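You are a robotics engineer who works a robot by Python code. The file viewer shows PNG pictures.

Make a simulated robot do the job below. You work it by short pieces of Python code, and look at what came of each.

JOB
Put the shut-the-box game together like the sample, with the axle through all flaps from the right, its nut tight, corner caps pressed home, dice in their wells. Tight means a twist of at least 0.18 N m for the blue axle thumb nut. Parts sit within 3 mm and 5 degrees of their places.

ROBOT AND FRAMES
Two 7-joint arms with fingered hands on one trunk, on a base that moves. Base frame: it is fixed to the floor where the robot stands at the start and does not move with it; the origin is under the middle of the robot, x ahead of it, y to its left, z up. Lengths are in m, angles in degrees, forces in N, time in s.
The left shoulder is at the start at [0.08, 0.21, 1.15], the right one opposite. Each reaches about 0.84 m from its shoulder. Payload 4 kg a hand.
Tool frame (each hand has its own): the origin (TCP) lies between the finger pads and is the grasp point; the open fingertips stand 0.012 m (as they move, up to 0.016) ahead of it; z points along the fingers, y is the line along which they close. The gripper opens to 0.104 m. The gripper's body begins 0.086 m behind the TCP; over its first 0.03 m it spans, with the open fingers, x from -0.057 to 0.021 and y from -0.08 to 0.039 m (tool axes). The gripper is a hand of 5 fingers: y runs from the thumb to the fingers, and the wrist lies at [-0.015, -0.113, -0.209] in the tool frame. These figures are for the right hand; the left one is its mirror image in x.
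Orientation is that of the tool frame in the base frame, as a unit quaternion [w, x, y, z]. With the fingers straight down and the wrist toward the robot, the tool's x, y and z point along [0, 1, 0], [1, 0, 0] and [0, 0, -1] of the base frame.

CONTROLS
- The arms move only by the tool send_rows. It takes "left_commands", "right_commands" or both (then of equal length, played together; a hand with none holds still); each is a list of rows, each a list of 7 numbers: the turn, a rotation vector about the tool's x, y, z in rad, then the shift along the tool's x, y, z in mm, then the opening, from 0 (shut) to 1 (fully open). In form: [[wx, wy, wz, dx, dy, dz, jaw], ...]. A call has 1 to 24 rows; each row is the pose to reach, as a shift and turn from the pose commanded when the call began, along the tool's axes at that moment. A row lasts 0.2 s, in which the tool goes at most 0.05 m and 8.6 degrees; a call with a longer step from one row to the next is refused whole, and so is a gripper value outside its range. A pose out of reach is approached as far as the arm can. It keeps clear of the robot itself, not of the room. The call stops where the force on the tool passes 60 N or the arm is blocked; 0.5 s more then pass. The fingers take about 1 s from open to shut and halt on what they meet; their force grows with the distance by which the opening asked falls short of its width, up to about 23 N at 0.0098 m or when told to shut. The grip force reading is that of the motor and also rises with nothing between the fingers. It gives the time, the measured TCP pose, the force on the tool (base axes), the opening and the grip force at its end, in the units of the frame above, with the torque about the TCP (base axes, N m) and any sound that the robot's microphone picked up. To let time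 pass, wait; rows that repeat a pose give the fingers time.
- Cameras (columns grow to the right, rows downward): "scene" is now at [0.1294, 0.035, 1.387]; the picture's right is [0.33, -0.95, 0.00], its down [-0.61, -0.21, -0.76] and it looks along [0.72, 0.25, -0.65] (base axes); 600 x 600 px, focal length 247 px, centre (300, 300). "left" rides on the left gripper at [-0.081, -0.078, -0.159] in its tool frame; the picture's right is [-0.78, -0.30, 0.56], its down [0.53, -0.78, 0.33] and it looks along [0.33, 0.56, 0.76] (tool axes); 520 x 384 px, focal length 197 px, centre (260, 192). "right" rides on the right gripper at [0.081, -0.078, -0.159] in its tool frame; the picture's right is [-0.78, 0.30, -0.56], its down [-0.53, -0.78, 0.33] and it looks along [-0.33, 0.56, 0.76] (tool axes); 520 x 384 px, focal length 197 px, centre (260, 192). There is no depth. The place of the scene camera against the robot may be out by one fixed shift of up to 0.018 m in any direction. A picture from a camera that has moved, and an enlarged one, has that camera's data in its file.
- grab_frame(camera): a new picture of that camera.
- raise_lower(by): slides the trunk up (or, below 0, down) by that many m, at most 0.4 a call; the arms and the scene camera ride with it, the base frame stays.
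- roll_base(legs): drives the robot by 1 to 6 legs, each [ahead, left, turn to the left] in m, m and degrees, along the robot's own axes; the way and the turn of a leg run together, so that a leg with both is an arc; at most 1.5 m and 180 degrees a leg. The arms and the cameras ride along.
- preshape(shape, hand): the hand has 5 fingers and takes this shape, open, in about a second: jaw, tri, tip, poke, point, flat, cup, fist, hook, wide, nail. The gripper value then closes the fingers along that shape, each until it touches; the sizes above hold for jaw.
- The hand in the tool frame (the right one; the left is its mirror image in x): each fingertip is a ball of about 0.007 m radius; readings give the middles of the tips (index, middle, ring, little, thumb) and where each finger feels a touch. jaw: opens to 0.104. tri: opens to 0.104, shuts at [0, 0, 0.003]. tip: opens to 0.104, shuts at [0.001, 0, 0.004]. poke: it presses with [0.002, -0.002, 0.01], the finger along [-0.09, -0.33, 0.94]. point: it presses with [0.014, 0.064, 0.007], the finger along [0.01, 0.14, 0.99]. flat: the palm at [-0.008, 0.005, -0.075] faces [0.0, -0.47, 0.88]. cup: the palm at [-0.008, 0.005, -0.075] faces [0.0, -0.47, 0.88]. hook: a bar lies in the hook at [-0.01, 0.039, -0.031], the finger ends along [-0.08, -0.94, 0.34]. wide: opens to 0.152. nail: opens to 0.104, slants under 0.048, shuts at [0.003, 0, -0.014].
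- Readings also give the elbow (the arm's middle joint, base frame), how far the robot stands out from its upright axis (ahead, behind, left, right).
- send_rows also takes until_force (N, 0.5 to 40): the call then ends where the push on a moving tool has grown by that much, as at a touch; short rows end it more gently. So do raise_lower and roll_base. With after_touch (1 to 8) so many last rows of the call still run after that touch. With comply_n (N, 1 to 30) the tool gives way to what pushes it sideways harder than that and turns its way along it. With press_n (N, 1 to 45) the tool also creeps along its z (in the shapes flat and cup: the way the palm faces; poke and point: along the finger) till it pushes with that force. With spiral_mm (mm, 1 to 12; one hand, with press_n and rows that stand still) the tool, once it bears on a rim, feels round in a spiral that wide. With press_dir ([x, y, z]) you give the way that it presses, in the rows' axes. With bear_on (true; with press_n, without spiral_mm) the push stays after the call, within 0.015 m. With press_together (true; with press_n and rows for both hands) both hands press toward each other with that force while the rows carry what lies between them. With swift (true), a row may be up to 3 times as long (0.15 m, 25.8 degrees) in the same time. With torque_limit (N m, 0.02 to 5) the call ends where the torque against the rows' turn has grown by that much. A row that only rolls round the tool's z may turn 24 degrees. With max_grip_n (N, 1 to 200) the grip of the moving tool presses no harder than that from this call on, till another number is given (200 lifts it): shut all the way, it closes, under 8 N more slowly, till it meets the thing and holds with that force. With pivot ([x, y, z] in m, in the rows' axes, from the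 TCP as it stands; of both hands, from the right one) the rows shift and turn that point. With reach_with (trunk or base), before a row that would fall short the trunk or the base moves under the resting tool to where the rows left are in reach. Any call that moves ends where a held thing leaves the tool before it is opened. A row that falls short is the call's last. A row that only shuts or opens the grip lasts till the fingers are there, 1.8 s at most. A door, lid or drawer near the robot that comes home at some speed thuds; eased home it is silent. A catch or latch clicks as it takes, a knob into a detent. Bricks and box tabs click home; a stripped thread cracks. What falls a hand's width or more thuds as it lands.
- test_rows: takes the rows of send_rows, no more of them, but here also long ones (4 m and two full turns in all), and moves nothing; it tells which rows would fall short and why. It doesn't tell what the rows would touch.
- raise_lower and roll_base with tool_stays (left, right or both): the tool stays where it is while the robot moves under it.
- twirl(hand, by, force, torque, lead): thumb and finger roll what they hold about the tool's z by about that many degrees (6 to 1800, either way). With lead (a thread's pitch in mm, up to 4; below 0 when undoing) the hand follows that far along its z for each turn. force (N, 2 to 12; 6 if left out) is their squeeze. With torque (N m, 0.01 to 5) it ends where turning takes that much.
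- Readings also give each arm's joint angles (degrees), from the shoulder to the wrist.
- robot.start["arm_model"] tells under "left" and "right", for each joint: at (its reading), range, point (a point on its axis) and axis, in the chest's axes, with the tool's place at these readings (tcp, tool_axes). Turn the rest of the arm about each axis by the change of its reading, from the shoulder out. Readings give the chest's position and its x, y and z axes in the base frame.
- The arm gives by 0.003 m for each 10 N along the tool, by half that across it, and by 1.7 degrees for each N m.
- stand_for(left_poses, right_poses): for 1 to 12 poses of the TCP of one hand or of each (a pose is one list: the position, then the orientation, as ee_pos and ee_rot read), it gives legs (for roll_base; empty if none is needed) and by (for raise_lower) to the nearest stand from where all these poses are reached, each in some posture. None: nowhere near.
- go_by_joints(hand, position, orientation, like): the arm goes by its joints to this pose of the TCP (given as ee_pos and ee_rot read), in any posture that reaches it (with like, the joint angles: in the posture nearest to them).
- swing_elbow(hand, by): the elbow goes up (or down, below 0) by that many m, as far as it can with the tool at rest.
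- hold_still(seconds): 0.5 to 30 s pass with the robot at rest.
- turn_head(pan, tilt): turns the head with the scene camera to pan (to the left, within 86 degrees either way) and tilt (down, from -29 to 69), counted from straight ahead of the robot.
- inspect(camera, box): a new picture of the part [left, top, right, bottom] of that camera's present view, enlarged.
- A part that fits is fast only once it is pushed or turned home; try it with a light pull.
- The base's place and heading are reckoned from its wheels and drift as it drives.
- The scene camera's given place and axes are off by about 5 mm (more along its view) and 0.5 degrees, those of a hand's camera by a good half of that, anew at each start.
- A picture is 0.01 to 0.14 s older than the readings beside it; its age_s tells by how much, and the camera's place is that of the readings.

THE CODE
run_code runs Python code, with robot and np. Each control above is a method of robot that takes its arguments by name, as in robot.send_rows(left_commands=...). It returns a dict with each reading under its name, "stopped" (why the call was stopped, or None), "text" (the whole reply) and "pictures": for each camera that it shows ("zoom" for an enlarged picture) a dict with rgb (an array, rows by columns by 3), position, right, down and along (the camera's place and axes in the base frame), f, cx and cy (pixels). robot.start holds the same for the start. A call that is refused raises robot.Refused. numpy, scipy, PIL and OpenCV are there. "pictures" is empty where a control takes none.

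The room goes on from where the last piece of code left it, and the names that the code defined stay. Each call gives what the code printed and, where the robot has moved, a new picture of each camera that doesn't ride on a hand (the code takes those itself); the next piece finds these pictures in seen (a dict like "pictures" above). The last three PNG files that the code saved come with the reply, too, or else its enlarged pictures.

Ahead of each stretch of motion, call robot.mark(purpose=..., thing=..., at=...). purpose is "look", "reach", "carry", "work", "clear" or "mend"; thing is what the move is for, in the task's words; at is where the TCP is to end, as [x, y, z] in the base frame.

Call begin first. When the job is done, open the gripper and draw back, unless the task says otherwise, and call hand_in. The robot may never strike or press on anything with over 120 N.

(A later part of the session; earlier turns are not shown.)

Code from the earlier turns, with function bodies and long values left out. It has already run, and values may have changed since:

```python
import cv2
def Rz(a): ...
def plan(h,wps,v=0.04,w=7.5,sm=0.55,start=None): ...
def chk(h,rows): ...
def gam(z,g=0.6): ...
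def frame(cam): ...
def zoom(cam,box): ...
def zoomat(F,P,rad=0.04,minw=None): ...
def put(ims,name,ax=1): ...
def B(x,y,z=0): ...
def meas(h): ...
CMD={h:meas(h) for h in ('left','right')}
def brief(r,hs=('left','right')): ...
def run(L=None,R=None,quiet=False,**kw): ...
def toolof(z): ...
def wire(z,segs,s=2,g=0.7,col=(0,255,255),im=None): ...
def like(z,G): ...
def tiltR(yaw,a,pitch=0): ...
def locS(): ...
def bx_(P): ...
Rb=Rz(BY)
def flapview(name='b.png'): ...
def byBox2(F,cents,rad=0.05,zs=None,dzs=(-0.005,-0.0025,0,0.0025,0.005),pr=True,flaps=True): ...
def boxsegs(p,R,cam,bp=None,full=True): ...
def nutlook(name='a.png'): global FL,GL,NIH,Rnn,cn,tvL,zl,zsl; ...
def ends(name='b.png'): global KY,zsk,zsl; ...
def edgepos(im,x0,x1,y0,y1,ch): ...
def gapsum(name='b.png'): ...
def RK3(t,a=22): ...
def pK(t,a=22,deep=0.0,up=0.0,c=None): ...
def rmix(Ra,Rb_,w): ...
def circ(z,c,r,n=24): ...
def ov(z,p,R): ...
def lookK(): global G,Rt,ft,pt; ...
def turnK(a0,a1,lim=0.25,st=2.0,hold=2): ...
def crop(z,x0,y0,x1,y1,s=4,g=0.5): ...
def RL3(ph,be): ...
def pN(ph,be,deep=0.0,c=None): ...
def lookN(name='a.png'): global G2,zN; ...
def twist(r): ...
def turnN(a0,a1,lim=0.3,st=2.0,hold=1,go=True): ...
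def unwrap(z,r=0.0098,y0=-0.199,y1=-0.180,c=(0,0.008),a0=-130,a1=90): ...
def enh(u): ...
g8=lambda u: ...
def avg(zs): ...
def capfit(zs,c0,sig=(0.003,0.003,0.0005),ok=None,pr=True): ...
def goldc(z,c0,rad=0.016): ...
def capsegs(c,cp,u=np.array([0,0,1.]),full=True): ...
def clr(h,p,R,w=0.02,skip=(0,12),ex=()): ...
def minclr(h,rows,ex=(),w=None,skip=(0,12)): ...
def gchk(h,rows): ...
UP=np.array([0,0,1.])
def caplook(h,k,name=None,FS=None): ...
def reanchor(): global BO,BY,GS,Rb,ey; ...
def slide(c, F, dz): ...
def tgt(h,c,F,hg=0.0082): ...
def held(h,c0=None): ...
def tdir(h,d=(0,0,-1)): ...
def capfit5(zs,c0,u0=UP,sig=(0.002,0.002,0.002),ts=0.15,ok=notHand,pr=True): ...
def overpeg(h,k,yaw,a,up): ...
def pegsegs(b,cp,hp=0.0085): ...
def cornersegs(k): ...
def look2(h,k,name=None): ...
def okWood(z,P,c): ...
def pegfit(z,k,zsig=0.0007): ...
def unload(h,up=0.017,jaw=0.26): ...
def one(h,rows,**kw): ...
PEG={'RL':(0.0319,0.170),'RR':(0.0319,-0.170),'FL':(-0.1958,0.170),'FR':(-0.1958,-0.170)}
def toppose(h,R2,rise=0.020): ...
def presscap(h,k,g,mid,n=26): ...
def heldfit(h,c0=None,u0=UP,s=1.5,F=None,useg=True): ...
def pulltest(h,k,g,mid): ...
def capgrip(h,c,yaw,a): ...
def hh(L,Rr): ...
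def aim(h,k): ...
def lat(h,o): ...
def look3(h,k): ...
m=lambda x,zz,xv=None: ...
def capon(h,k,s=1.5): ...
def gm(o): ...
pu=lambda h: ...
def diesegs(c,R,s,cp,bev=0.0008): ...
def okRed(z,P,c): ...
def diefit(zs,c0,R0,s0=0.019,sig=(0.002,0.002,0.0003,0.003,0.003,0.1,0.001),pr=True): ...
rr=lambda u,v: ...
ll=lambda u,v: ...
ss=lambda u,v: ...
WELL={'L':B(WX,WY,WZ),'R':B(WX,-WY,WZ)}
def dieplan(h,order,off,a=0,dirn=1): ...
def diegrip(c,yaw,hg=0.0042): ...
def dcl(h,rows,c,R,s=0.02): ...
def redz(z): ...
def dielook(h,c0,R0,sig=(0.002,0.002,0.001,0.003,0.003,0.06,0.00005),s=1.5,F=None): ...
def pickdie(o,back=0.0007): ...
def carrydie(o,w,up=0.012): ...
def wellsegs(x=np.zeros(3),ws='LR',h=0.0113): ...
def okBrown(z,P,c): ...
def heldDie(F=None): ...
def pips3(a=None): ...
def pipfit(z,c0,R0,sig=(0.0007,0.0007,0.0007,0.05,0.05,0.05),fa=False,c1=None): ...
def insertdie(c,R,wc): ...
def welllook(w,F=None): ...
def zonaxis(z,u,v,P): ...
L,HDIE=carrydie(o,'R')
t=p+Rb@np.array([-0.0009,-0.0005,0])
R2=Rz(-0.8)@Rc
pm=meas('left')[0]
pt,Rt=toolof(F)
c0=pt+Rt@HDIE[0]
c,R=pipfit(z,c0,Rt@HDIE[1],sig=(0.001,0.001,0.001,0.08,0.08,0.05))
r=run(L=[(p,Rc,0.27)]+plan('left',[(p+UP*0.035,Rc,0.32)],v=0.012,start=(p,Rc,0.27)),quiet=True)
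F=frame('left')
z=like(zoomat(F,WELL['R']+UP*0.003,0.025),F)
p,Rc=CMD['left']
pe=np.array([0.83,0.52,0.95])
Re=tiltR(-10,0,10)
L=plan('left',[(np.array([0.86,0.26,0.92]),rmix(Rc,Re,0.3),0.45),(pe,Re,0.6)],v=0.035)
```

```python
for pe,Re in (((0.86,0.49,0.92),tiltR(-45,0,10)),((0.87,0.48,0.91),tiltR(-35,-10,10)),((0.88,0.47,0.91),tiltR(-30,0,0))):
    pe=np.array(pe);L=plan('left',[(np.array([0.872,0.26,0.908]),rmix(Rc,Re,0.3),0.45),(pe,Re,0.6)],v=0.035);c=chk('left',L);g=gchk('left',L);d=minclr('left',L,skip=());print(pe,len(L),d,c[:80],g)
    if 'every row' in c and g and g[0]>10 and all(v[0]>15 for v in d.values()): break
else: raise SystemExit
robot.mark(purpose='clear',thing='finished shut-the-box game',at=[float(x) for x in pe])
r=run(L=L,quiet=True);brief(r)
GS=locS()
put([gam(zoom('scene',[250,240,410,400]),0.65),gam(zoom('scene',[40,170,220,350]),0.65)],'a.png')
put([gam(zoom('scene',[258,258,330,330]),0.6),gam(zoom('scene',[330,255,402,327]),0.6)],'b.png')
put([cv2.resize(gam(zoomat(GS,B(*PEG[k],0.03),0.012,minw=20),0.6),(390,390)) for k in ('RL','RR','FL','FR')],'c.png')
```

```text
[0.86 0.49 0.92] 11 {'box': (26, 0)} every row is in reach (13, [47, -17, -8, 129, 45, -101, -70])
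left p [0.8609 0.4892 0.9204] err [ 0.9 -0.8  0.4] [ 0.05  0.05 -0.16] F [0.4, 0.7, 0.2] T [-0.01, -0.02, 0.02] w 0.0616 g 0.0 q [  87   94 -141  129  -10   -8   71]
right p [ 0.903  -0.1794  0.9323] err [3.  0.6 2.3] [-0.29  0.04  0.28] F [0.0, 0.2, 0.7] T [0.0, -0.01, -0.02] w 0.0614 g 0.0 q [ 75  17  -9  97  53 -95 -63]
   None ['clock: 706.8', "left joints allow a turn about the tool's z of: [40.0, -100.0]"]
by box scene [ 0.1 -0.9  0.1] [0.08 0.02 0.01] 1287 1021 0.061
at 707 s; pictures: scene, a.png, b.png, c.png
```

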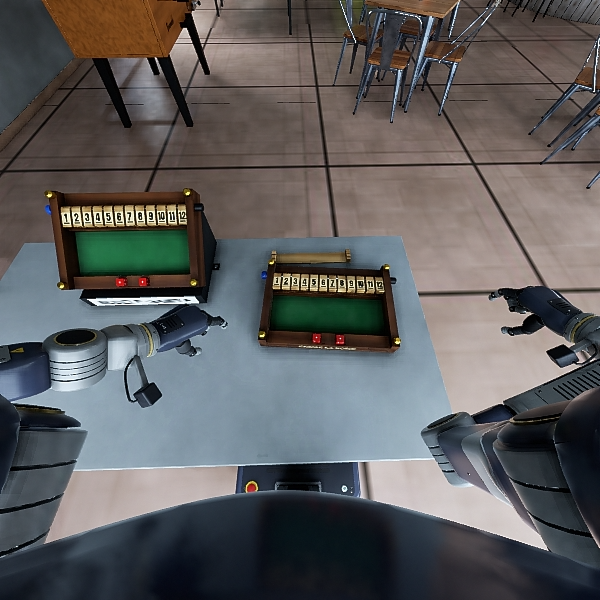

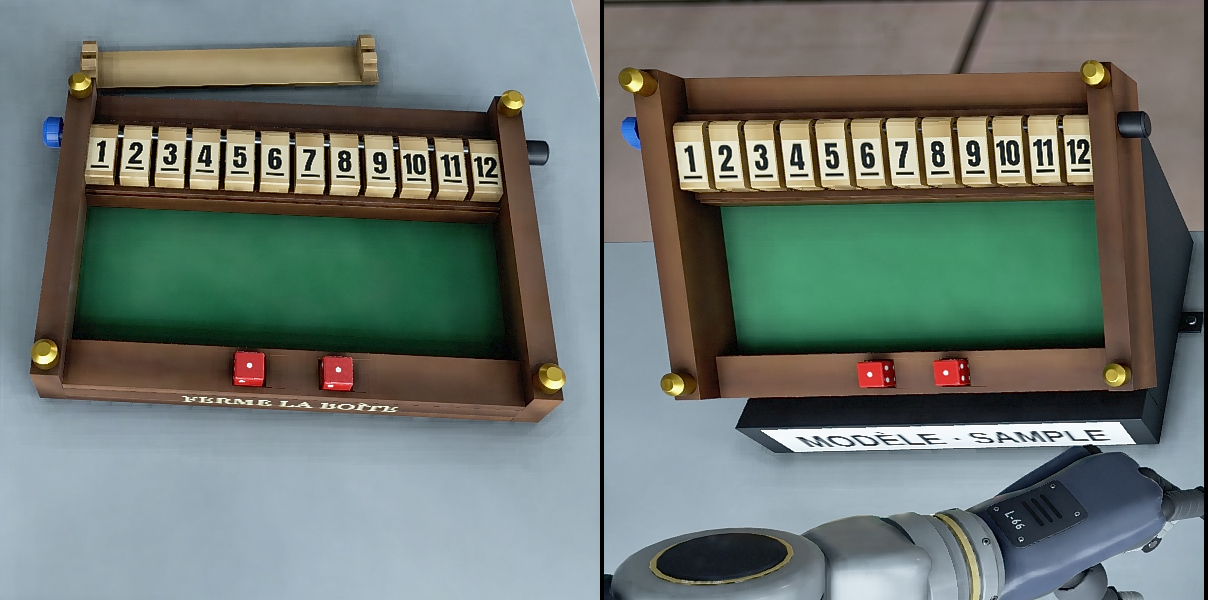

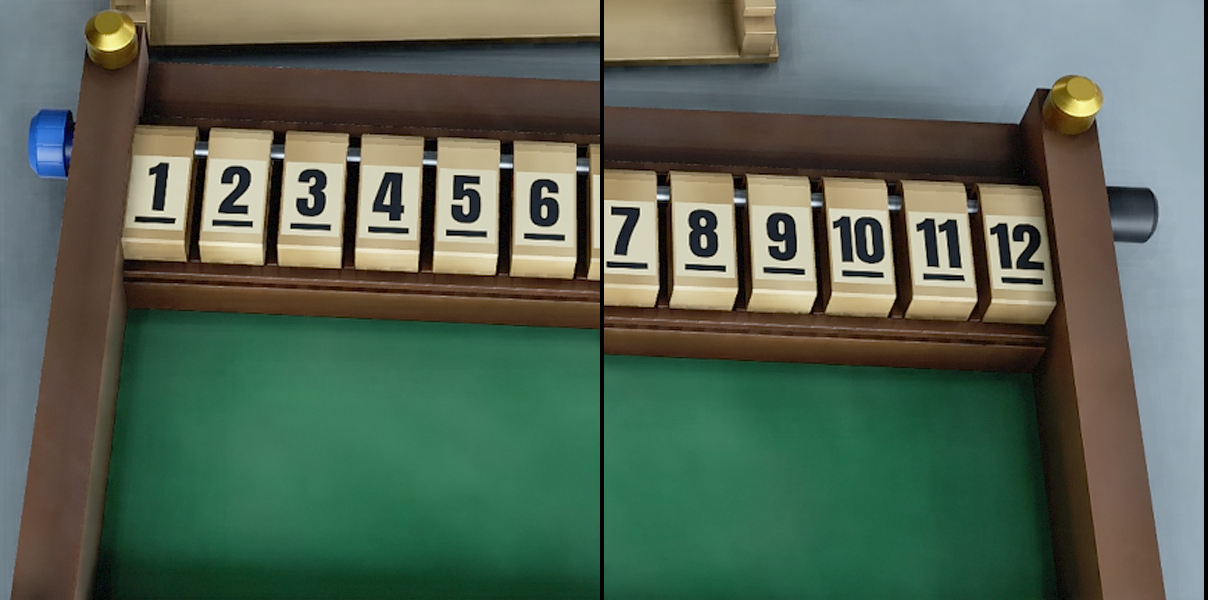

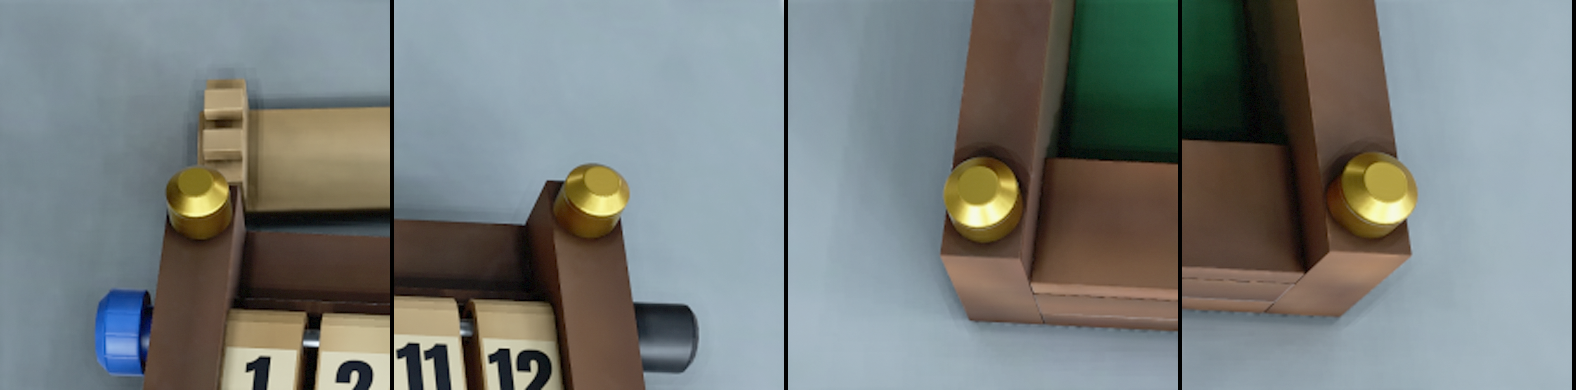

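```python
ims=[]
for k in ('RL','RR','FL','FR'):
    z=like(zoomat(GS,B(*PEG[k],0.03),0.012,minw=20),GS);g=B(*PEG[k],0.0217)
    c,u,inf,sg=capfit5([z],g,UP,sig=(0.0003,0.0003,0.002),pr=False);print(k,'cap-home mm',((c-g)*1000).round(1),'lean',np.degrees(u[:2]).round(1),inf['n'],inf['inl'])
z=like(zoom('scene',[303,315,353,365]),GS)
sg=diesegs(WELL['L']+UP*0.002,Rb,0.02,z['position'])+diesegs(WELL['R']+UP*0.002,Rb,0.02,z['position'])
put([wire(z,sg,s=1.3,g=0.6),cv2.resize(gam(zoom('scene',[252,266,270,284]),0.5),(780,780))],'a.png')
flapview()
```

```text
RL cap-home mm [ 0.2 -0.1  0.1] lean [-1.2  0.5] 87 86
RR cap-home mm [ 0.1 -0.   0. ] lean [-1.1  0.1] 59 59
FL cap-home mm [-0.1  0.2  0. ] lean [ 0.  -0.4] 81 80
FR cap-home mm [-0.1 -0.2 -0.3] lean [-0.2  0.6] 78 78
at 707 s; pictures: a.png, b.png
```

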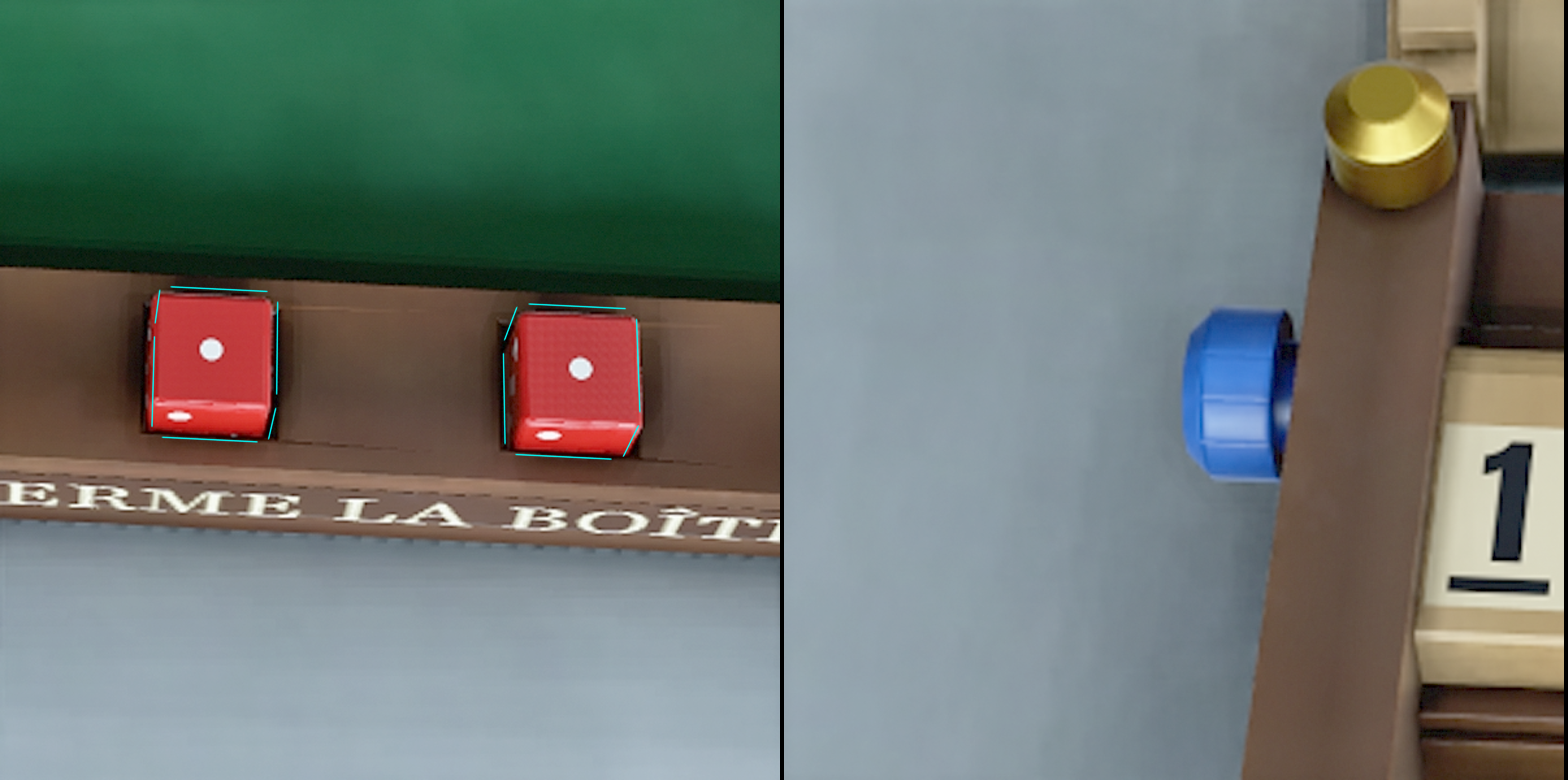

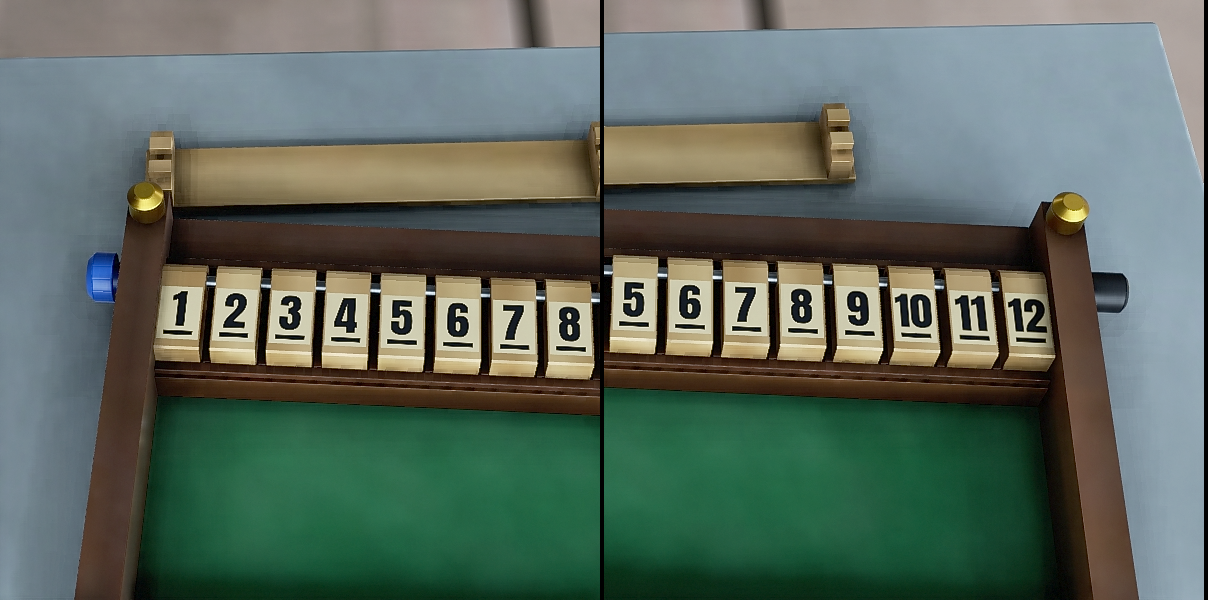

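Request:
hand_in()

```text
Handed in.
```

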